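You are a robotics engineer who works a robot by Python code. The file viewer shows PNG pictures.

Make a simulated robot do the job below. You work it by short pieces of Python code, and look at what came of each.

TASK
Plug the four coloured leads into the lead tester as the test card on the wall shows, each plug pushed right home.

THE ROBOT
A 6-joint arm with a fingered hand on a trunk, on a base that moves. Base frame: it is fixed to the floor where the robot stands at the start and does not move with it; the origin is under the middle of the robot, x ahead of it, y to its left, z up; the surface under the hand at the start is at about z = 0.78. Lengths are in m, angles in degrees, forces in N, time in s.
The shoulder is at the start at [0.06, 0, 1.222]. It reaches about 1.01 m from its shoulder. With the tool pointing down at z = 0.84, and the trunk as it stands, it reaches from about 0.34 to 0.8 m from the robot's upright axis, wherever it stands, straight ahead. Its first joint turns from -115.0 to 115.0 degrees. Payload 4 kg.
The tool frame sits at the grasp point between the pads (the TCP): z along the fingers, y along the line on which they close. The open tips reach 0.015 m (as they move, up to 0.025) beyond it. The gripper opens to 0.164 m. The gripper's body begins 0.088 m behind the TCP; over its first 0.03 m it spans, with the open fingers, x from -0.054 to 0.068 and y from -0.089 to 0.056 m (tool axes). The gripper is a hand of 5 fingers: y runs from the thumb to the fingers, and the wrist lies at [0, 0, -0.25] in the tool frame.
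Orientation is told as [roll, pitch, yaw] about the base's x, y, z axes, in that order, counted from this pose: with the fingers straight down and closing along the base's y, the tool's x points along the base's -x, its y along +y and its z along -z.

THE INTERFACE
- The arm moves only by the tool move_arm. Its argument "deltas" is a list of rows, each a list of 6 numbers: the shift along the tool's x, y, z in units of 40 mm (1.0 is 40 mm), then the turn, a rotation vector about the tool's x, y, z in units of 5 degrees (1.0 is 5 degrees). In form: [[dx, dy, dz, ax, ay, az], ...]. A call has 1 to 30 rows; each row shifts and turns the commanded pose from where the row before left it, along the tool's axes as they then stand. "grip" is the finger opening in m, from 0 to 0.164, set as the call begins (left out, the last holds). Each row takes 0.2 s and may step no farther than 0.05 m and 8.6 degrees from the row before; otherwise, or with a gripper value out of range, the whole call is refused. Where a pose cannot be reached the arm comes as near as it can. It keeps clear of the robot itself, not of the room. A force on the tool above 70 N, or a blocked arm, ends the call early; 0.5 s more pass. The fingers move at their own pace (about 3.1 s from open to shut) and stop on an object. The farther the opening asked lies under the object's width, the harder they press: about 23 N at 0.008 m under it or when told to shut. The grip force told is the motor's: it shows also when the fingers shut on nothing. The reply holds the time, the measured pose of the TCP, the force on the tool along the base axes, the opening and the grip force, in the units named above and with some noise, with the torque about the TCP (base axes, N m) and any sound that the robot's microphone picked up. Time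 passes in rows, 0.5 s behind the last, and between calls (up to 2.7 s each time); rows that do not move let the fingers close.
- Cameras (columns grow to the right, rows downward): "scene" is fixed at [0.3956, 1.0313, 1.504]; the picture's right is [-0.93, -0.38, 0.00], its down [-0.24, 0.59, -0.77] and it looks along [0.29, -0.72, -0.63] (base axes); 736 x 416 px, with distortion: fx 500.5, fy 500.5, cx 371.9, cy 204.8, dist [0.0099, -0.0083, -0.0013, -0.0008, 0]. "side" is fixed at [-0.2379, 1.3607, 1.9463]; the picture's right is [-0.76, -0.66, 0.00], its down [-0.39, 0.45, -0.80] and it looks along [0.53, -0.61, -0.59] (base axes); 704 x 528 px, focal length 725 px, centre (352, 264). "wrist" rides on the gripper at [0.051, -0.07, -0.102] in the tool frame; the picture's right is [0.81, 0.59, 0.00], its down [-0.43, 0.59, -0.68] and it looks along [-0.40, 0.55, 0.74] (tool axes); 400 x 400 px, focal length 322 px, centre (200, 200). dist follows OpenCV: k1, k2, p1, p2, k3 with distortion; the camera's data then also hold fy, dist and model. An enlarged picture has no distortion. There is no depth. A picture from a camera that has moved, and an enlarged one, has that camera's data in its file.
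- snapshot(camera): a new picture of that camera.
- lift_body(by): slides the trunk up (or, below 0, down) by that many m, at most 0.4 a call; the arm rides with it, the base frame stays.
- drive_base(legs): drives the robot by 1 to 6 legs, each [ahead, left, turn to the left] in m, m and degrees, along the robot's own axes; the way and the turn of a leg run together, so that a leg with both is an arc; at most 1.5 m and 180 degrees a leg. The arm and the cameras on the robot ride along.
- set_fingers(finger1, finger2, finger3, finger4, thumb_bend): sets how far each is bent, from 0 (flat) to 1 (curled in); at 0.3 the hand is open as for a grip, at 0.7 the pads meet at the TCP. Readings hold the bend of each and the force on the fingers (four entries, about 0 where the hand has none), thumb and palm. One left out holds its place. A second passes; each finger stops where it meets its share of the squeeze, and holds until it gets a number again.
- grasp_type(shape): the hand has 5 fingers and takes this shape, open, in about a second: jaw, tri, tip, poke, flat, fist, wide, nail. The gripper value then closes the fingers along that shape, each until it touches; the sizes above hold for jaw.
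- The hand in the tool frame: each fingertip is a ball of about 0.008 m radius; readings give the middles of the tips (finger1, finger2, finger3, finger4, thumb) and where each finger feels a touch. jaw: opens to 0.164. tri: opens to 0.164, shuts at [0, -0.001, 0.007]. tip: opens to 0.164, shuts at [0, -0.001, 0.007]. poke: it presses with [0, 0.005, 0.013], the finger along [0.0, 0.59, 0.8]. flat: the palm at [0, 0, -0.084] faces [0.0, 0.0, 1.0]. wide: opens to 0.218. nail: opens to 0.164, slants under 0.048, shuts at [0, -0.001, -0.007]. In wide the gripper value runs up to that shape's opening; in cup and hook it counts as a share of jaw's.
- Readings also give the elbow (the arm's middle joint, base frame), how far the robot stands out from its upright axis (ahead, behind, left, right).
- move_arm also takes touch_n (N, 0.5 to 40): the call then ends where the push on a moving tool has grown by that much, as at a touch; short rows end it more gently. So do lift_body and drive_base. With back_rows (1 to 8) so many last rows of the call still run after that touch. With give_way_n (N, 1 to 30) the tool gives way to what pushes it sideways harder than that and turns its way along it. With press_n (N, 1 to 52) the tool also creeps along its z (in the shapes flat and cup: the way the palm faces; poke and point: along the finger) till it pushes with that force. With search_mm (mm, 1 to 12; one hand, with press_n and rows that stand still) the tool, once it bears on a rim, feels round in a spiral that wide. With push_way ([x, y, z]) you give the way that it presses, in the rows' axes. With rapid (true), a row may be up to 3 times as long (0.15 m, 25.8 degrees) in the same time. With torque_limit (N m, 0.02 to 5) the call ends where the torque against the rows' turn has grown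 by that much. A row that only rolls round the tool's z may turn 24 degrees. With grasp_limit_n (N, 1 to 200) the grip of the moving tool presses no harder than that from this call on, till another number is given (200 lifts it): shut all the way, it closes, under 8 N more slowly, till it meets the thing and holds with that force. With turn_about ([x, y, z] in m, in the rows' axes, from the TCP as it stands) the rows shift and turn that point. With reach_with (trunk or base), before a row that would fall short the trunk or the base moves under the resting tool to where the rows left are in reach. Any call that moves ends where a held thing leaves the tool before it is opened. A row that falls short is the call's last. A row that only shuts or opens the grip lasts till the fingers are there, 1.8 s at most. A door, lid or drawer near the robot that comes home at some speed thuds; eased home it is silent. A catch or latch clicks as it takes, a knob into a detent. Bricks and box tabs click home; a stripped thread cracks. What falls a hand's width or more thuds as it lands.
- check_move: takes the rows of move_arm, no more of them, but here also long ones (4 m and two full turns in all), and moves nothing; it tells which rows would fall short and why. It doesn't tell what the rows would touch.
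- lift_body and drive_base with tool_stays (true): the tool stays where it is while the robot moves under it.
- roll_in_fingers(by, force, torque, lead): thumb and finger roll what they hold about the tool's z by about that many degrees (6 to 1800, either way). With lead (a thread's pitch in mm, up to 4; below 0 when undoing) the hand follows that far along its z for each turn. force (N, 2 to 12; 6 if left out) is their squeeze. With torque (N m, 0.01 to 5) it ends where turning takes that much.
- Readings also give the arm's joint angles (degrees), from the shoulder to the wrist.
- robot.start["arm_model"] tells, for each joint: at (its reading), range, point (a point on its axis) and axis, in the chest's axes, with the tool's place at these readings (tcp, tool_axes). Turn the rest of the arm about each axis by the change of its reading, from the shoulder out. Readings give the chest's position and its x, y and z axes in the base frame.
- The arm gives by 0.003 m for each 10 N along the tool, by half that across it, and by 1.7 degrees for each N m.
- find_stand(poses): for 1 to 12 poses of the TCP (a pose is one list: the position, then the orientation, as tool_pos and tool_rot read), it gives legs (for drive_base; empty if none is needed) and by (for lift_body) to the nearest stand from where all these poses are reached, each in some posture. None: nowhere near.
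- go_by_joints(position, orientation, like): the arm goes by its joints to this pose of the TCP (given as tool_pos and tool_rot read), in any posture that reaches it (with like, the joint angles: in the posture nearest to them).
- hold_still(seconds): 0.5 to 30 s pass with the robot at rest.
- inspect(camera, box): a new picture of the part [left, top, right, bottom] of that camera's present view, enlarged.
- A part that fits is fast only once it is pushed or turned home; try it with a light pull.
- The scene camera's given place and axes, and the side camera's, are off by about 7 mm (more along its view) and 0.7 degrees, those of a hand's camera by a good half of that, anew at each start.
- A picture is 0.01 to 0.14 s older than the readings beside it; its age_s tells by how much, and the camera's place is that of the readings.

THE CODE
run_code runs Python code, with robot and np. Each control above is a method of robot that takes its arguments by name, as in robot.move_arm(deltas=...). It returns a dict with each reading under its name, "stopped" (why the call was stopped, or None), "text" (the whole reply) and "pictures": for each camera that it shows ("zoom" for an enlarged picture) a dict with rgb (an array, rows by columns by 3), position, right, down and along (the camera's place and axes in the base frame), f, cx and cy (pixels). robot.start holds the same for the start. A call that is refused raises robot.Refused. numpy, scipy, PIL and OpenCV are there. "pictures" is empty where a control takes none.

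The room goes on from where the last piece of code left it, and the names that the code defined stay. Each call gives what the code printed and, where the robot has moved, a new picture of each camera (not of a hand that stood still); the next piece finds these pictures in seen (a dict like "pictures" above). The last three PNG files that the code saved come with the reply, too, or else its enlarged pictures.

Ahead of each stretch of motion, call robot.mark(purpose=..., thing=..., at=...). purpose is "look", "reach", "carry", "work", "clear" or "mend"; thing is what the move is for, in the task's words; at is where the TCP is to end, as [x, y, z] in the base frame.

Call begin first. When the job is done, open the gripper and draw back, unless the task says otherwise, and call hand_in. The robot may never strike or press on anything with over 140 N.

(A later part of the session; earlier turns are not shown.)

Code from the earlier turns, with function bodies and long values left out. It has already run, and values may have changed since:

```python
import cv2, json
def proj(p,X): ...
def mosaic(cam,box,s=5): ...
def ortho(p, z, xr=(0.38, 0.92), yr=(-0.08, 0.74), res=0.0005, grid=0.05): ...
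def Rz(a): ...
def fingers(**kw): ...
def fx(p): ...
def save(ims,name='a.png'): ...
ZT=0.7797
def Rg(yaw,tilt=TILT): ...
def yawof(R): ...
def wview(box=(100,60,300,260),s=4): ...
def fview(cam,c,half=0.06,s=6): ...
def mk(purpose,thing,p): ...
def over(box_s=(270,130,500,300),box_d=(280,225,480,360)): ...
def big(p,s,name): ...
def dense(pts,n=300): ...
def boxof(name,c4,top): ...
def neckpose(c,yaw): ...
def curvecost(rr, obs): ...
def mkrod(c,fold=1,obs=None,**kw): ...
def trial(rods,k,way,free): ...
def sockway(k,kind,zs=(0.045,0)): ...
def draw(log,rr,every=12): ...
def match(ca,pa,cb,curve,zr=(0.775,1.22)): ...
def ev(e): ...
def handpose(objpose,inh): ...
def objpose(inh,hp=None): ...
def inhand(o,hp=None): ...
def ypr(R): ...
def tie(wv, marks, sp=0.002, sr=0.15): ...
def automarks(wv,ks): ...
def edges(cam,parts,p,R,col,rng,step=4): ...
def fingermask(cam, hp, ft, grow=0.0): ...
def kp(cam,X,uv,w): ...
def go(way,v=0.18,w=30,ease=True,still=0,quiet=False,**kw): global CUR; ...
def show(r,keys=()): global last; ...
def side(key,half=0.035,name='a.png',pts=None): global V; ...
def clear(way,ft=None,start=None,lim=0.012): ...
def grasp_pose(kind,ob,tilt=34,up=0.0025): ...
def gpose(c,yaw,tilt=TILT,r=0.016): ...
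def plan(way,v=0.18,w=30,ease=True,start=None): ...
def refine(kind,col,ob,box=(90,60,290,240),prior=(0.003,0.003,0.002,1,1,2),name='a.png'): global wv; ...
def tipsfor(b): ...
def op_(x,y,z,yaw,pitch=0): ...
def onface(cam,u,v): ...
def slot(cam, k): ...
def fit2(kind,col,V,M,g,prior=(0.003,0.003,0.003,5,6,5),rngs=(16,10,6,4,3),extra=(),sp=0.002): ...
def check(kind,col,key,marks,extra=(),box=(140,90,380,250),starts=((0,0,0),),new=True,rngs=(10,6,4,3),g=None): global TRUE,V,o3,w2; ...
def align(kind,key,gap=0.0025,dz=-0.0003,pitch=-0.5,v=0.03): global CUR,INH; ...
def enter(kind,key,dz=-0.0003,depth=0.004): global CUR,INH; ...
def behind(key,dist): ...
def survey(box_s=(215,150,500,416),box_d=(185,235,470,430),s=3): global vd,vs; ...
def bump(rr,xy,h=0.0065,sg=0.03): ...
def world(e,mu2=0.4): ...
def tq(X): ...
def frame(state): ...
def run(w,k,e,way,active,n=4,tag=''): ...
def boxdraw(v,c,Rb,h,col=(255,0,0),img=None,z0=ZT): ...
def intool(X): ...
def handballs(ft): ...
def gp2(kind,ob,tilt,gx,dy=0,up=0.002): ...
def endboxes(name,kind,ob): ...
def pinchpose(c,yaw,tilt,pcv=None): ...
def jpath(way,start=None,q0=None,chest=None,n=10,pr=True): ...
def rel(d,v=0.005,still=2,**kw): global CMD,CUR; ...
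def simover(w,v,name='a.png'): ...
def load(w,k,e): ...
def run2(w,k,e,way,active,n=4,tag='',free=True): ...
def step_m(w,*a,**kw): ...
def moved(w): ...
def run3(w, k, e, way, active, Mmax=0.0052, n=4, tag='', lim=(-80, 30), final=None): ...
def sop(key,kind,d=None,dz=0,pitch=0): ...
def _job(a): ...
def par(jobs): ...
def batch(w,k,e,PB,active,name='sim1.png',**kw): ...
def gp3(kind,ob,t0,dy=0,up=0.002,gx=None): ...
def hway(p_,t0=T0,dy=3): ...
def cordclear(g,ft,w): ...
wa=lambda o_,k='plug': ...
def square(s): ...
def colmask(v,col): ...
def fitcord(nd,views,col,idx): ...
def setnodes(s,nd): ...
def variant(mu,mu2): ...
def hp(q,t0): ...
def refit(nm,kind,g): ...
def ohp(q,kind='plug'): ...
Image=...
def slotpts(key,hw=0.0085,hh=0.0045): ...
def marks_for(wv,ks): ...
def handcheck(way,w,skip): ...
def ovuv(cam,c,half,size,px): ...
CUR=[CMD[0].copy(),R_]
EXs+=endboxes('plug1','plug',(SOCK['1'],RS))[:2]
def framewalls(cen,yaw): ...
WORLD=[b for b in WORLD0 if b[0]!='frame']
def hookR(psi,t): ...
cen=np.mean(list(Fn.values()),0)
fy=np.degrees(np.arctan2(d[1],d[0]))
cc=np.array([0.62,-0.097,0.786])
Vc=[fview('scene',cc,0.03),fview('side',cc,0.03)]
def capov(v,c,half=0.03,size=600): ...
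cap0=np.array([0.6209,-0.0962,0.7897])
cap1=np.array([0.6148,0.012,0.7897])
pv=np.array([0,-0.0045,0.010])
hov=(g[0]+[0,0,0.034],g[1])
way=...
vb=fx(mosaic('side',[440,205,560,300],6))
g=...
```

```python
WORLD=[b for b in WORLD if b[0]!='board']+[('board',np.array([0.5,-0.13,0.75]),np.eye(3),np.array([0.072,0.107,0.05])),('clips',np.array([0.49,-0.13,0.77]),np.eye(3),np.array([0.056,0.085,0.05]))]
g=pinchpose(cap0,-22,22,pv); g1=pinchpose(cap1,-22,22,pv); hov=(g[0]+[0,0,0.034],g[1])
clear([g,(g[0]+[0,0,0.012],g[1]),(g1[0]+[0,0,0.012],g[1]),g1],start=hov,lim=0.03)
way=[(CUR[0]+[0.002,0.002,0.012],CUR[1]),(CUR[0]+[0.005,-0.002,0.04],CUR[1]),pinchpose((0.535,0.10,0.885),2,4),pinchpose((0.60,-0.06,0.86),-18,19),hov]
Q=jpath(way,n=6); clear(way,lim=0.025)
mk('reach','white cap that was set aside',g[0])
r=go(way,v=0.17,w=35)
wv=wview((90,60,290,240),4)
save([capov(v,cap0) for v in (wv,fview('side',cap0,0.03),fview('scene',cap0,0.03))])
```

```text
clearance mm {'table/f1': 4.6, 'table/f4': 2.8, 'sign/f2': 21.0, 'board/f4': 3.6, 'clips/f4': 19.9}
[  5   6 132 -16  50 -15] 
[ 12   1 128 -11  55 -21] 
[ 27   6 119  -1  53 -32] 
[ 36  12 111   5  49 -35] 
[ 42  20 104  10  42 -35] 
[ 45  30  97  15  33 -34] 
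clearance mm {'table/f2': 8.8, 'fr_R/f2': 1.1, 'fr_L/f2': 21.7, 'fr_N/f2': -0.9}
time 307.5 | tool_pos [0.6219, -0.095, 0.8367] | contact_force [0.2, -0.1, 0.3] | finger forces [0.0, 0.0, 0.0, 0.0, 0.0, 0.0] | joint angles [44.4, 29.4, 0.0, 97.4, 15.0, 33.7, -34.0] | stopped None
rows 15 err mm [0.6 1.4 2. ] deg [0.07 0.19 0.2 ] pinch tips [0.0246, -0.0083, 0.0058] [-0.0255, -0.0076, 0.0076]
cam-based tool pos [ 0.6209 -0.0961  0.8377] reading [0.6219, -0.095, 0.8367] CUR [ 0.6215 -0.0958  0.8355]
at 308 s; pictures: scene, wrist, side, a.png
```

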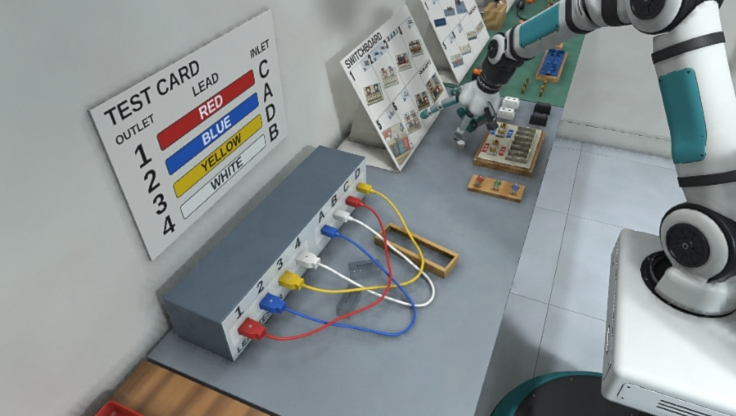

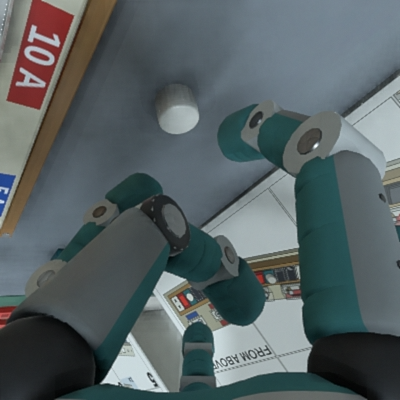

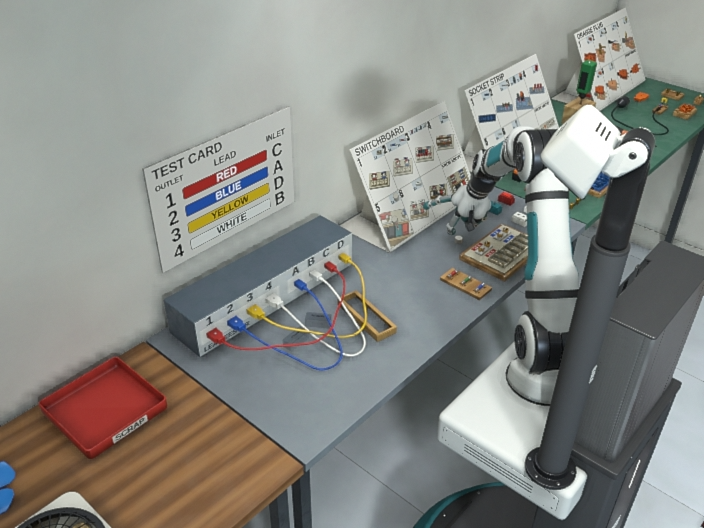

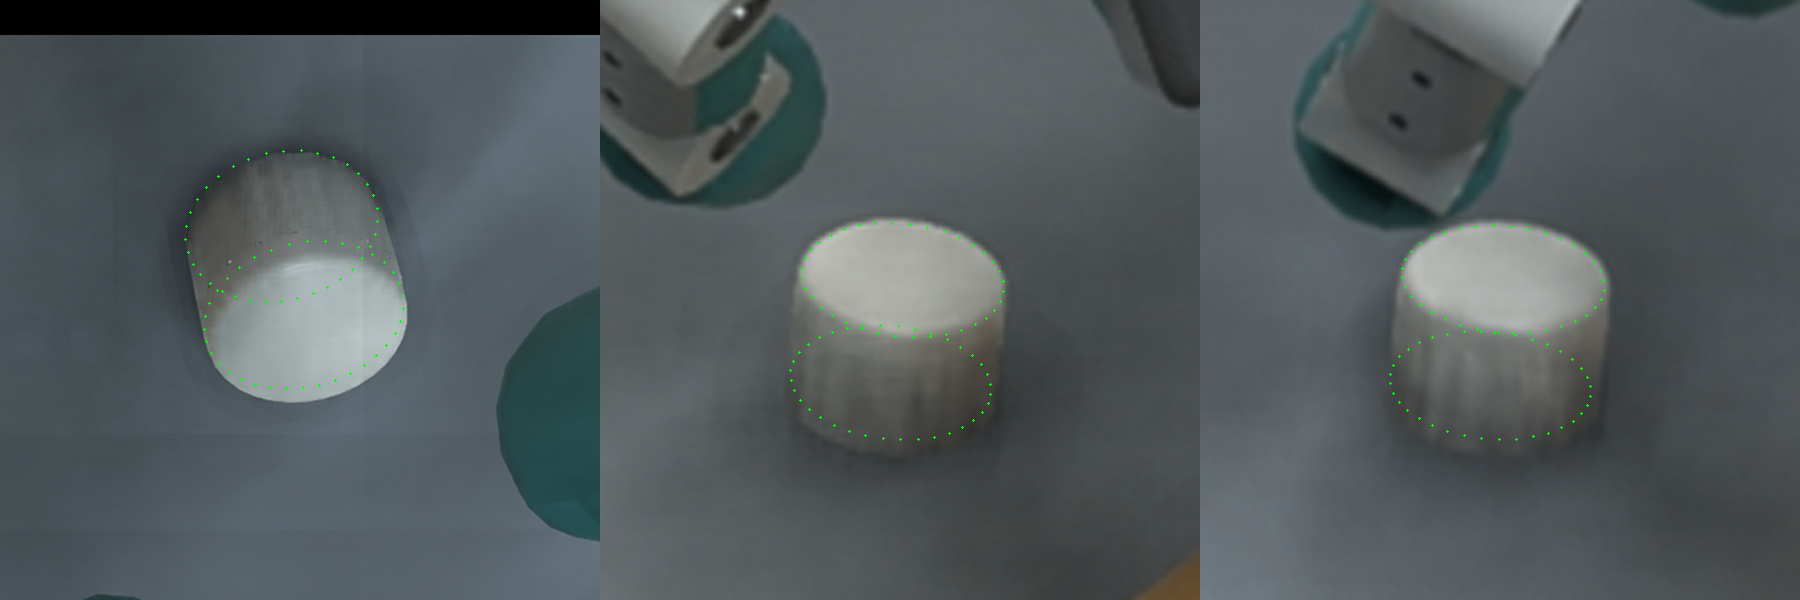

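```python
r=go([g],v=0.045,w=12)
r=fingers(finger1=0.685,finger4=0.685)
wv=wview((110,90,290,250),4)
save([capov(v,cap0) for v in (wv,fview('side',cap0,0.03),fview('scene',cap0,0.03))])
```

```text
time 309.2 | tool_pos [0.622, -0.0965, 0.8022] | contact_force [-0.1, -0.1, -0.4] | finger forces [0.1, 0.1, 0.1, 0.0, 0.0, 0.0] | joint angles [44.4, 32.6, 0.0, 98.1, 16.7, 30.0, -36.0] | stopped None
rows 6 err mm [ 0.7 -0.1  1.5] deg [0.07 0.19 0.2 ] pinch tips [0.0246, -0.0083, 0.0058] [-0.0255, -0.0076, 0.0076]
time 310.5 | tool_pos [0.6219, -0.096, 0.8035] | contact_force [-0.6, 0.2, 1.8] | opening 0.0476 | gripper_force 5.9 | bend [0.65, 0.19, 0.04, 0.65, 1.0] | finger forces [5.8, 0.1, 0.1, 5.8, 0.1, 0.1] | fingertips [[0.0156, -0.0048, 0.0107], [0.0608, 0.0838, 0.0], [-0.0683, 0.0952, -0.0102], [-0.0149, -0.004, 0.0089], [-0.0002, 0.0283, -0.0416]] | stopped None | *mean force [-0.33, 0.06, 0.89] | *touch [[0.0106, -0.0026, 0.0104], None, None, [-0.0105, -0.0028, 0.0102], None]
cam-based tool pos [ 0.6208 -0.0962  0.8026] reading [0.6219, -0.096, 0.8035] CUR [ 0.6213 -0.0964  0.8007]
at 310 s; pictures: scene, wrist, side, a.png
```

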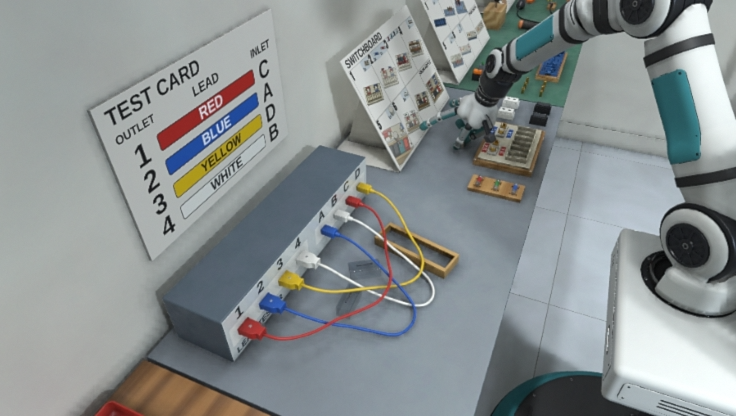

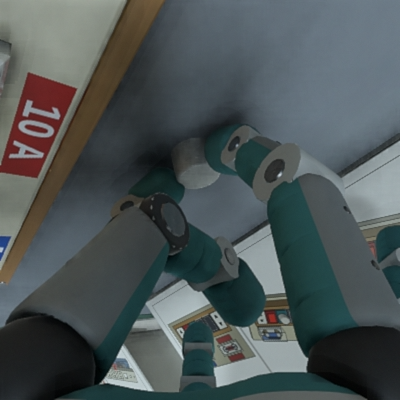

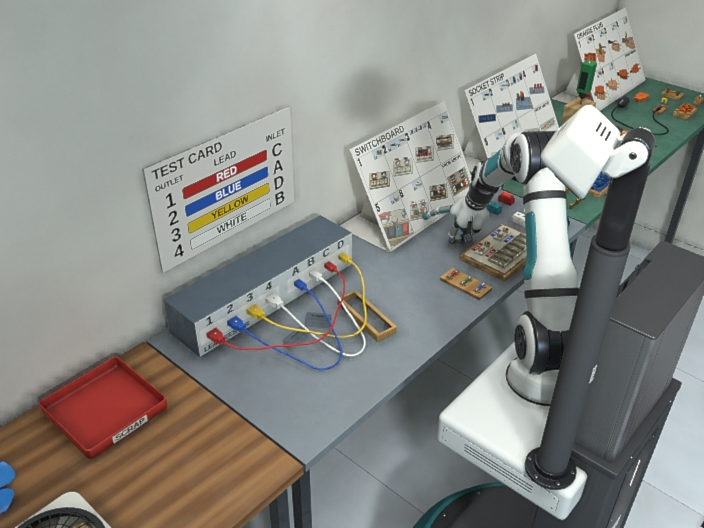

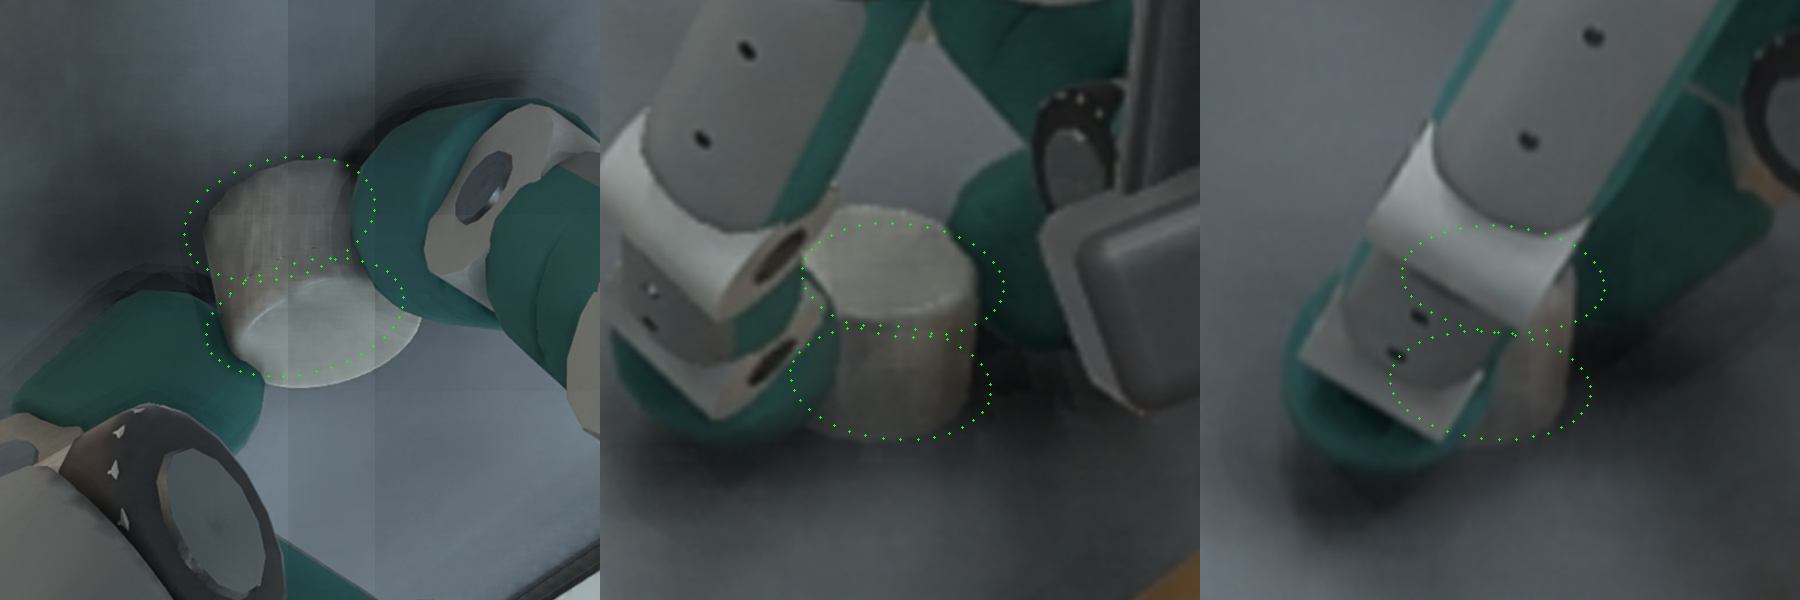

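```python
R=CUR[1]; fw=Rz(-22)[:,0]
pe=g1[0]-fw*0.0025+[0,0,0.0008]; p0=CUR[0].copy()
way=[(p0+[0,0.004,0.011],R),((p0+pe)/2+[0,0,0.018],R),(pe+[0,-0.003,0.009],R),(pe,R)]
clear(way,lim=0.012)
mk('carry','white cap back to its place',pe)
r=go(way,v=0.07,w=12)
wv=wview((110,90,290,250),4)
save([capov(v,cap1) for v in (wv,fview('side',cap1,0.03),fview('scene',cap1,0.03))])
h=robot.hold_still(seconds=0.5) if False else None
```

```text
clearance mm {'table/f1': 1.9, 'table/f4': 3.7}
time 313.0 | tool_pos [0.6134, 0.0122, 0.8033] | contact_force [1.1, 0.5, 2.5] | finger forces [7.9, 0.0, 0.1, 8.1, 0.0, 0.1] | joint angles [35.9, 22.7, 0.0, 114.1, 13.8, 22.5, -26.1] | stopped None | *touch [[0.0105, -0.0038, 0.01], None, None, [-0.0099, -0.0039, 0.0104], None]
rows 11 err mm [ 0.5 -0.6  1.8] deg [-0.02  0.22  0.2 ] pinch tips [0.015, -0.0047, 0.0082] [-0.0149, -0.004, 0.0089]
cam-based tool pos [0.6117 0.0122 0.8037] reading [0.6134, 0.0122, 0.8033] CUR [0.6131 0.0125 0.8022]
at 313 s; pictures: scene, wrist, side, a.png
```

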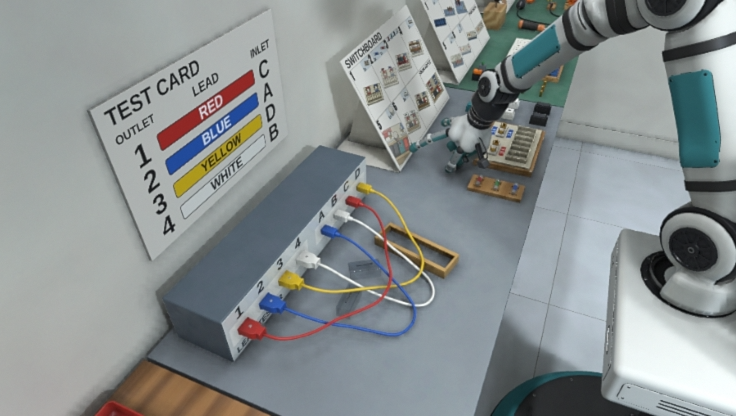

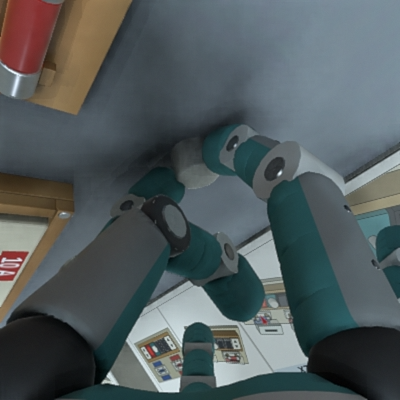

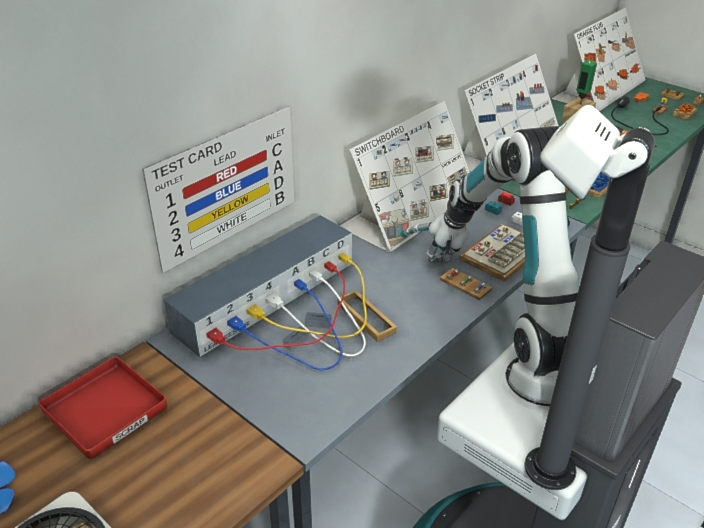

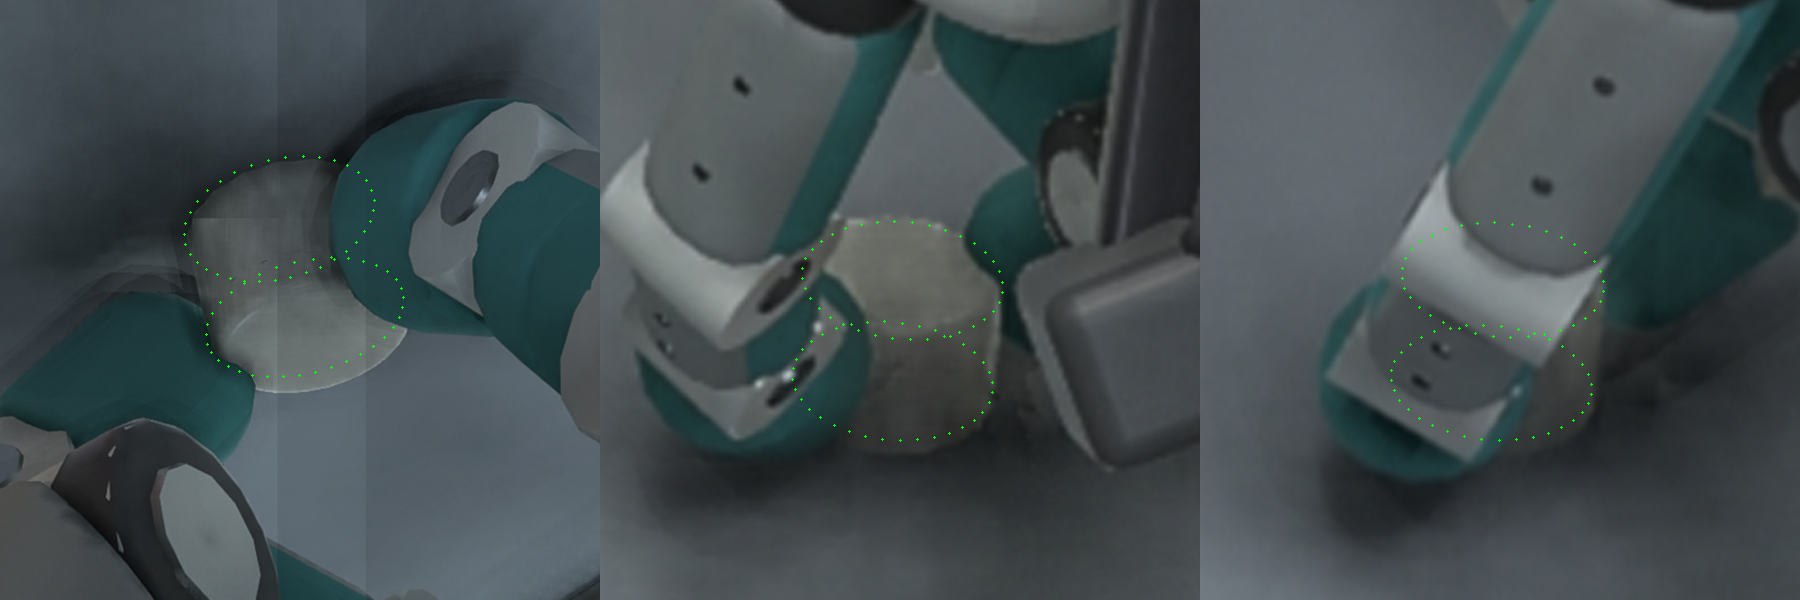

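```python
pf=np.array([0.50,0.06,0.98])
mk('clear','white cap; hand clear of the bench',pf)
r=fingers(finger1=0.60,finger4=0.60)
R=CUR[1]
r=go([(CUR[0]+[0,0,0.025],R),(CUR[0]+[-0.012,0.004,0.07],R)],v=0.12)
r=go([(pf,Rg(-22,8))],v=0.16,grip=0.164,still=3)
print(r['bend'],r['opening'])
save([capov(v,cap1) for v in (fview('side',cap1,0.03),fview('scene',cap1,0.03))])
```

```text
time 314.2 | tool_pos [0.6127, 0.013, 0.8027] | contact_force [-0.9, 1.0, -0.4] | opening 0.0506 | gripper_force 0.0 | bend [0.6, 0.19, 0.04, 0.6, 1.0] | finger forces [0.0, 0.1, 0.0, 0.0, 0.1, 0.1] | fingertips [[0.0268, -0.0087, 0.0066], [0.0608, 0.0838, 0.0], [-0.0683, 0.0952, -0.0102], [-0.0269, -0.0087, 0.0075], [-0.0001, 0.0281, -0.0408]] | stopped None | *mean force [0.1, -0.36, 0.34]
time 315.8 | tool_pos [0.601, 0.0173, 0.8727] | contact_force [-0.2, -0.5, 0.1] | finger forces [0.0, 0.1, 0.0, 0.0, 0.0, 0.1] | joint angles [36.2, 14.1, 0.0, 114.3, 10.5, 30.9, -22.6] | stopped None
rows 5 err mm [-0.1  0.8  0.5] deg [-0.01  0.13  0.22] pinch tips [0.0268, -0.0087, 0.0066] [-0.0269, -0.0087, 0.0075]
time 318.6 | tool_pos [0.5008, 0.0608, 0.9802] | contact_force [-1.2, -0.3, 1.5] | finger forces [0.0, 0.1, 0.0, 0.1, 0.0, 0.1] | joint angles [37.8, -1.9, 0.0, 114.4, 2.5, 59.8, -17.1] | stopped None | *mean force [-0.25, -0.05, 0.22]
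rows 10 err mm [0.8 0.8 0.2] deg [0.04 0.09 0.1 ] pinch tips [0.113, -0.0361, -0.0107] [-0.1132, -0.037, -0.0113]
[0.0, 0.3, 0.3, 0.0, 0.3] 0.1642
at 319 s; pictures: scene, wrist, side, a.png
```

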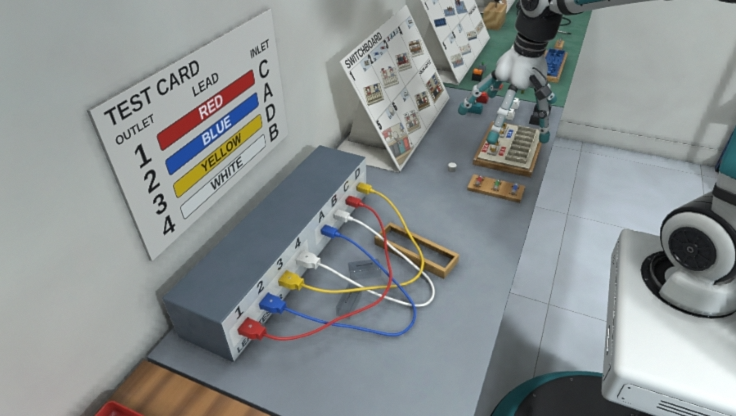

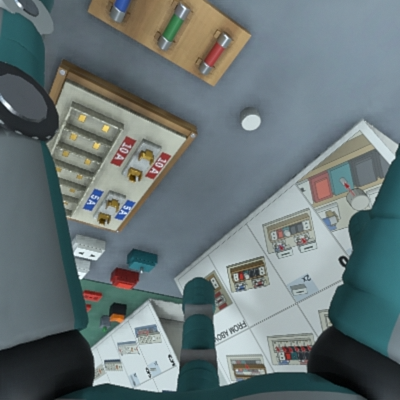

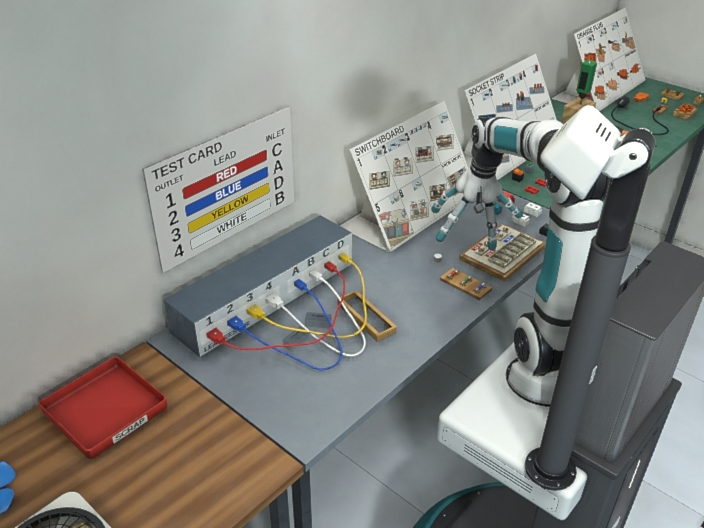

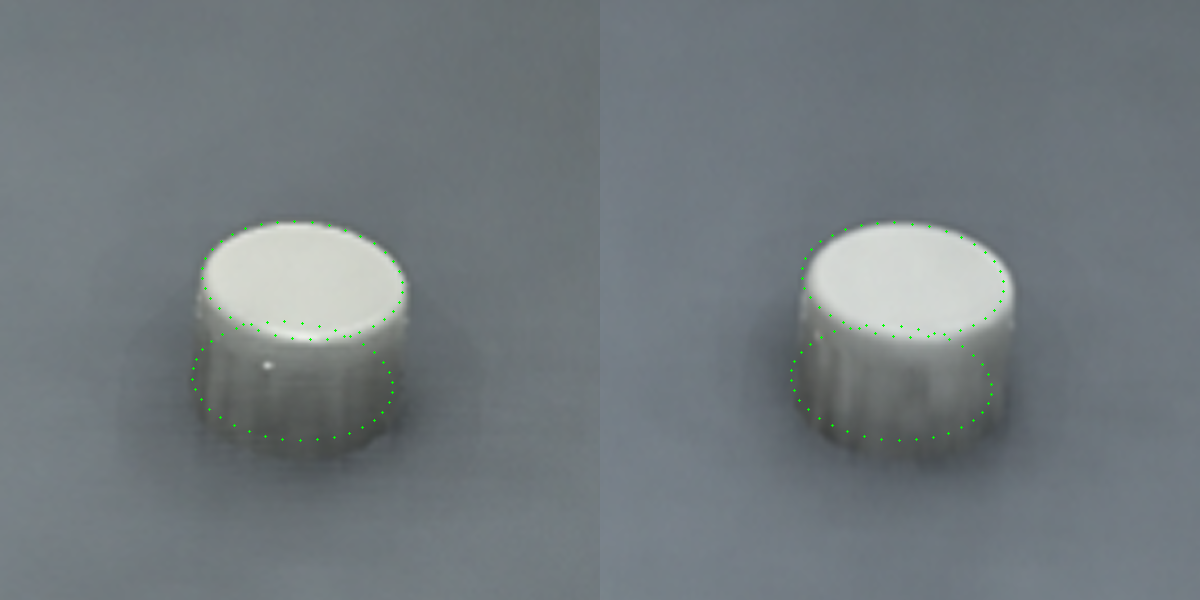

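```python
ims=[]
for cam,bx in (('scene',(90,40,600,400)),('side',(140,100,600,420))):
    a=robot.start['pictures'][cam]['rgb'][bx[1]:bx[3],bx[0]:bx[2]]; b=robot.snapshot(camera=cam)['pictures'][cam]['rgb'][bx[1]:bx[3],bx[0]:bx[2]]
    im=np.concatenate([a,b],1); Image.fromarray(im).resize((im.shape[1]*2,im.shape[0]*2),Image.LANCZOS).save('a.png' if cam=='scene' else 'b.png')
v=mosaic('scene',[85,5,475,365],4); Image.fromarray(v['rgb']).save('c.png')
```

```text
at 319 s; pictures: b.png, c.png
```

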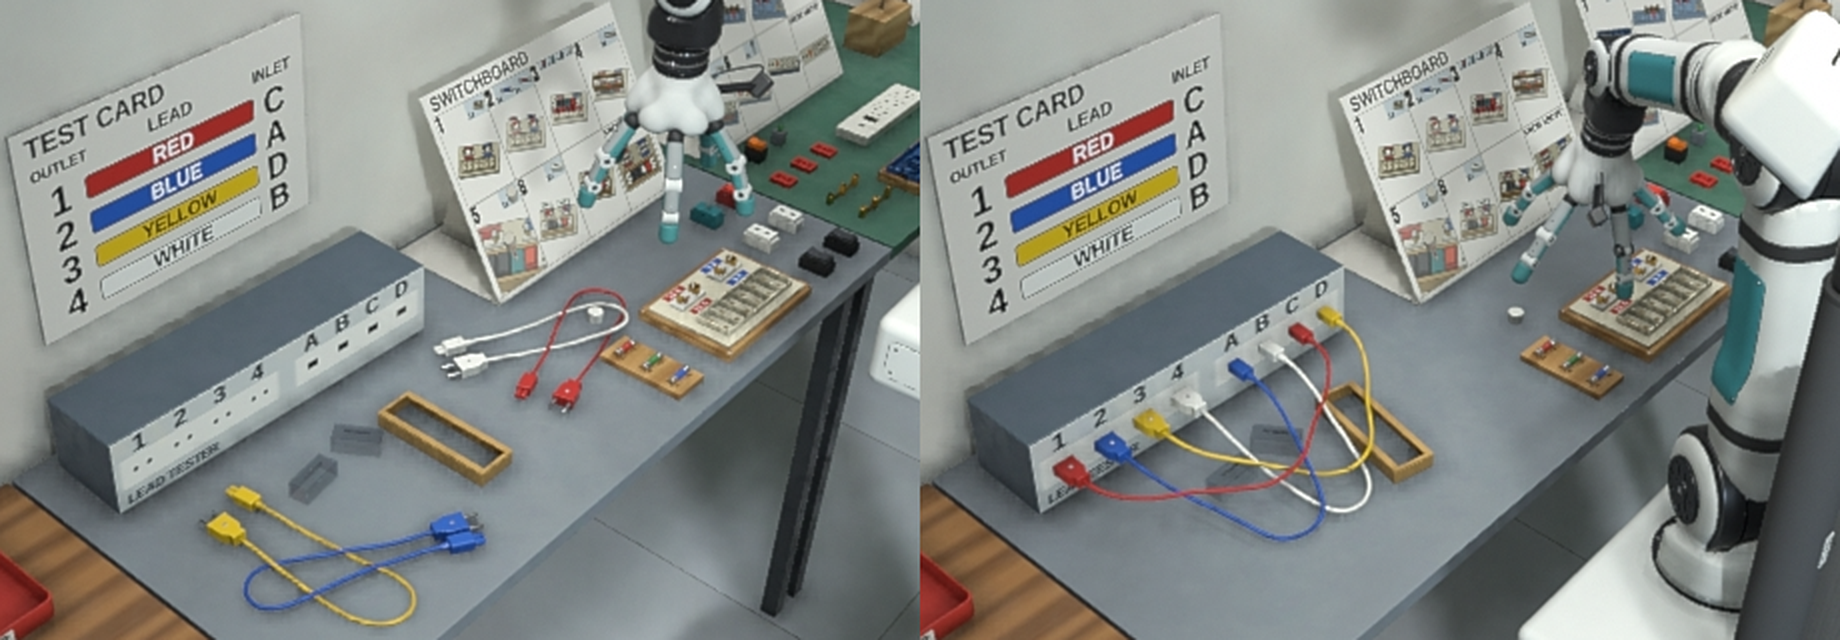

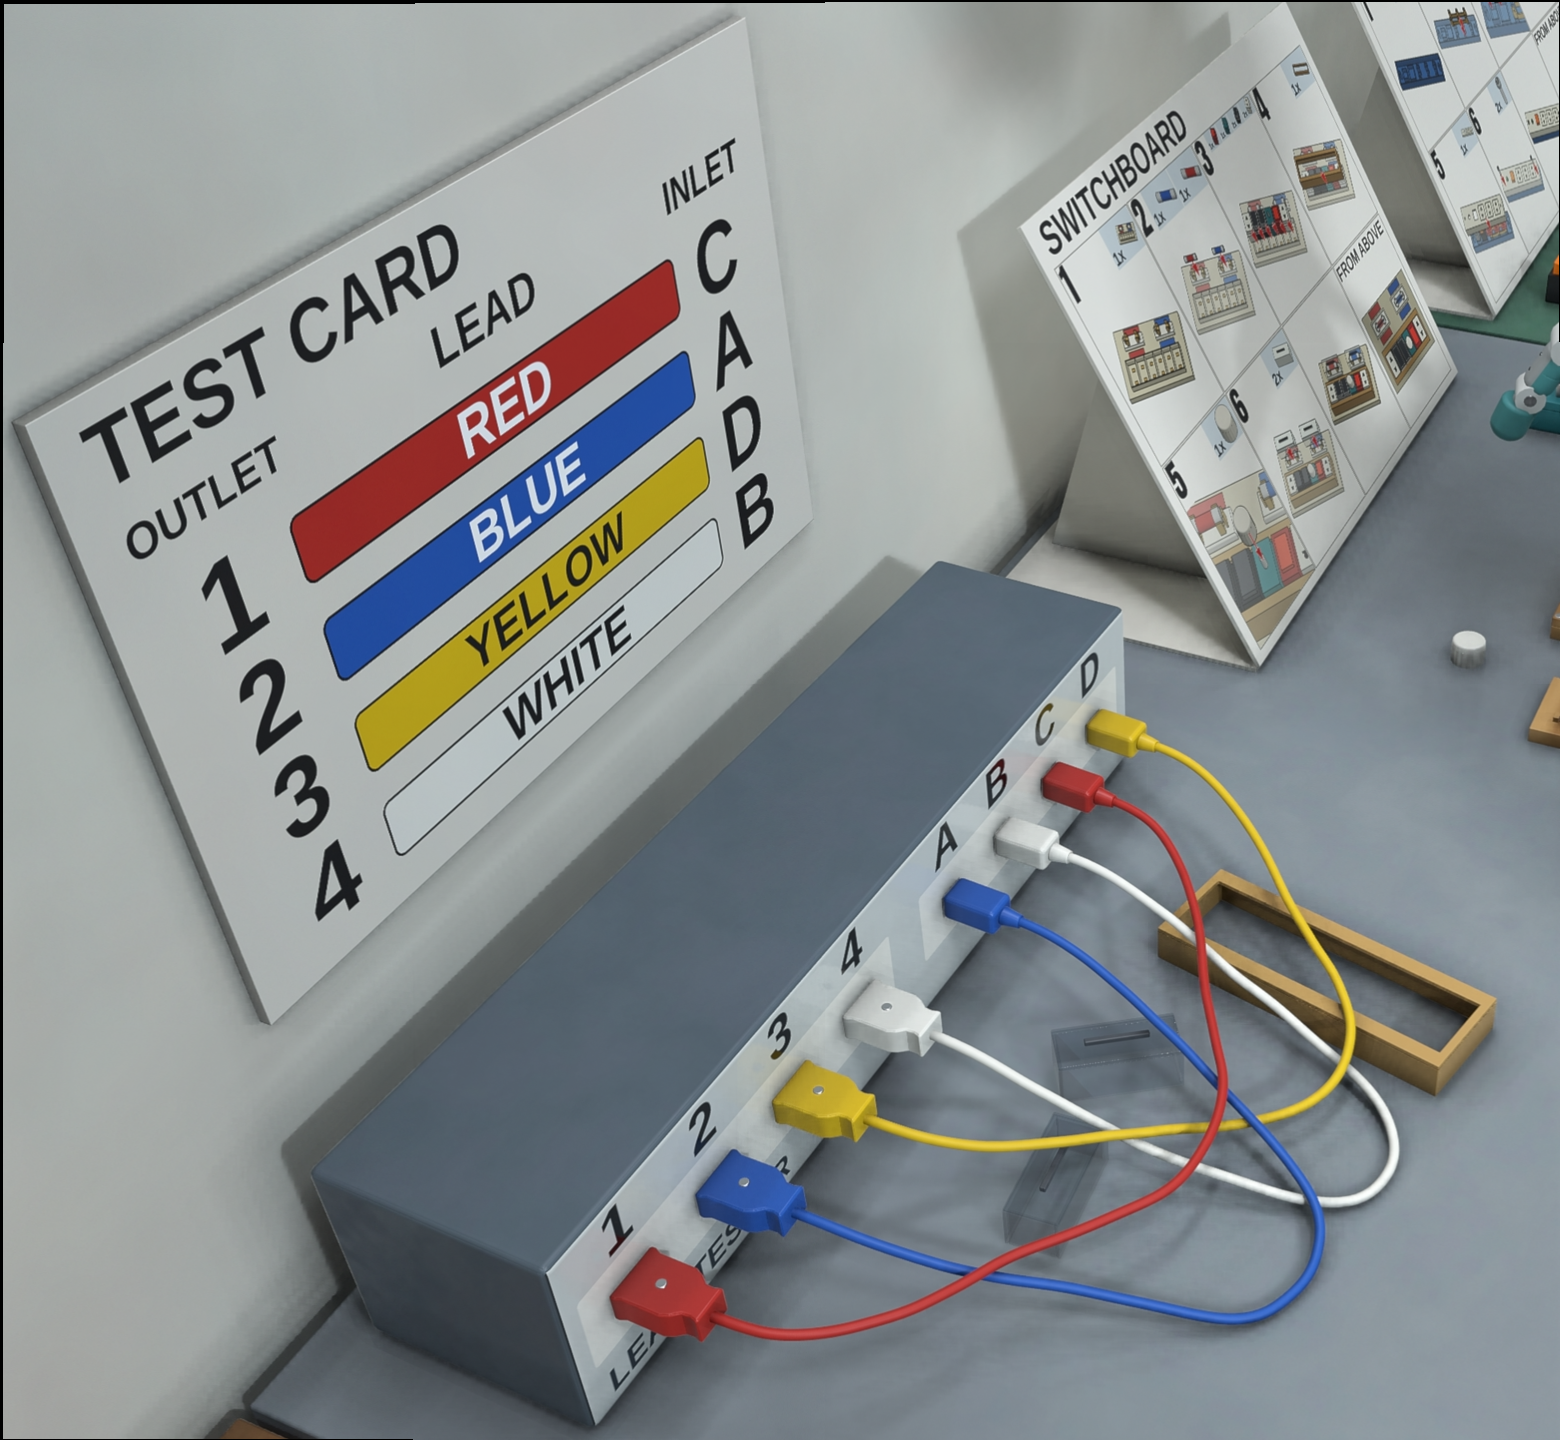

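Request:
hand_in()

```text
Handed in.
```

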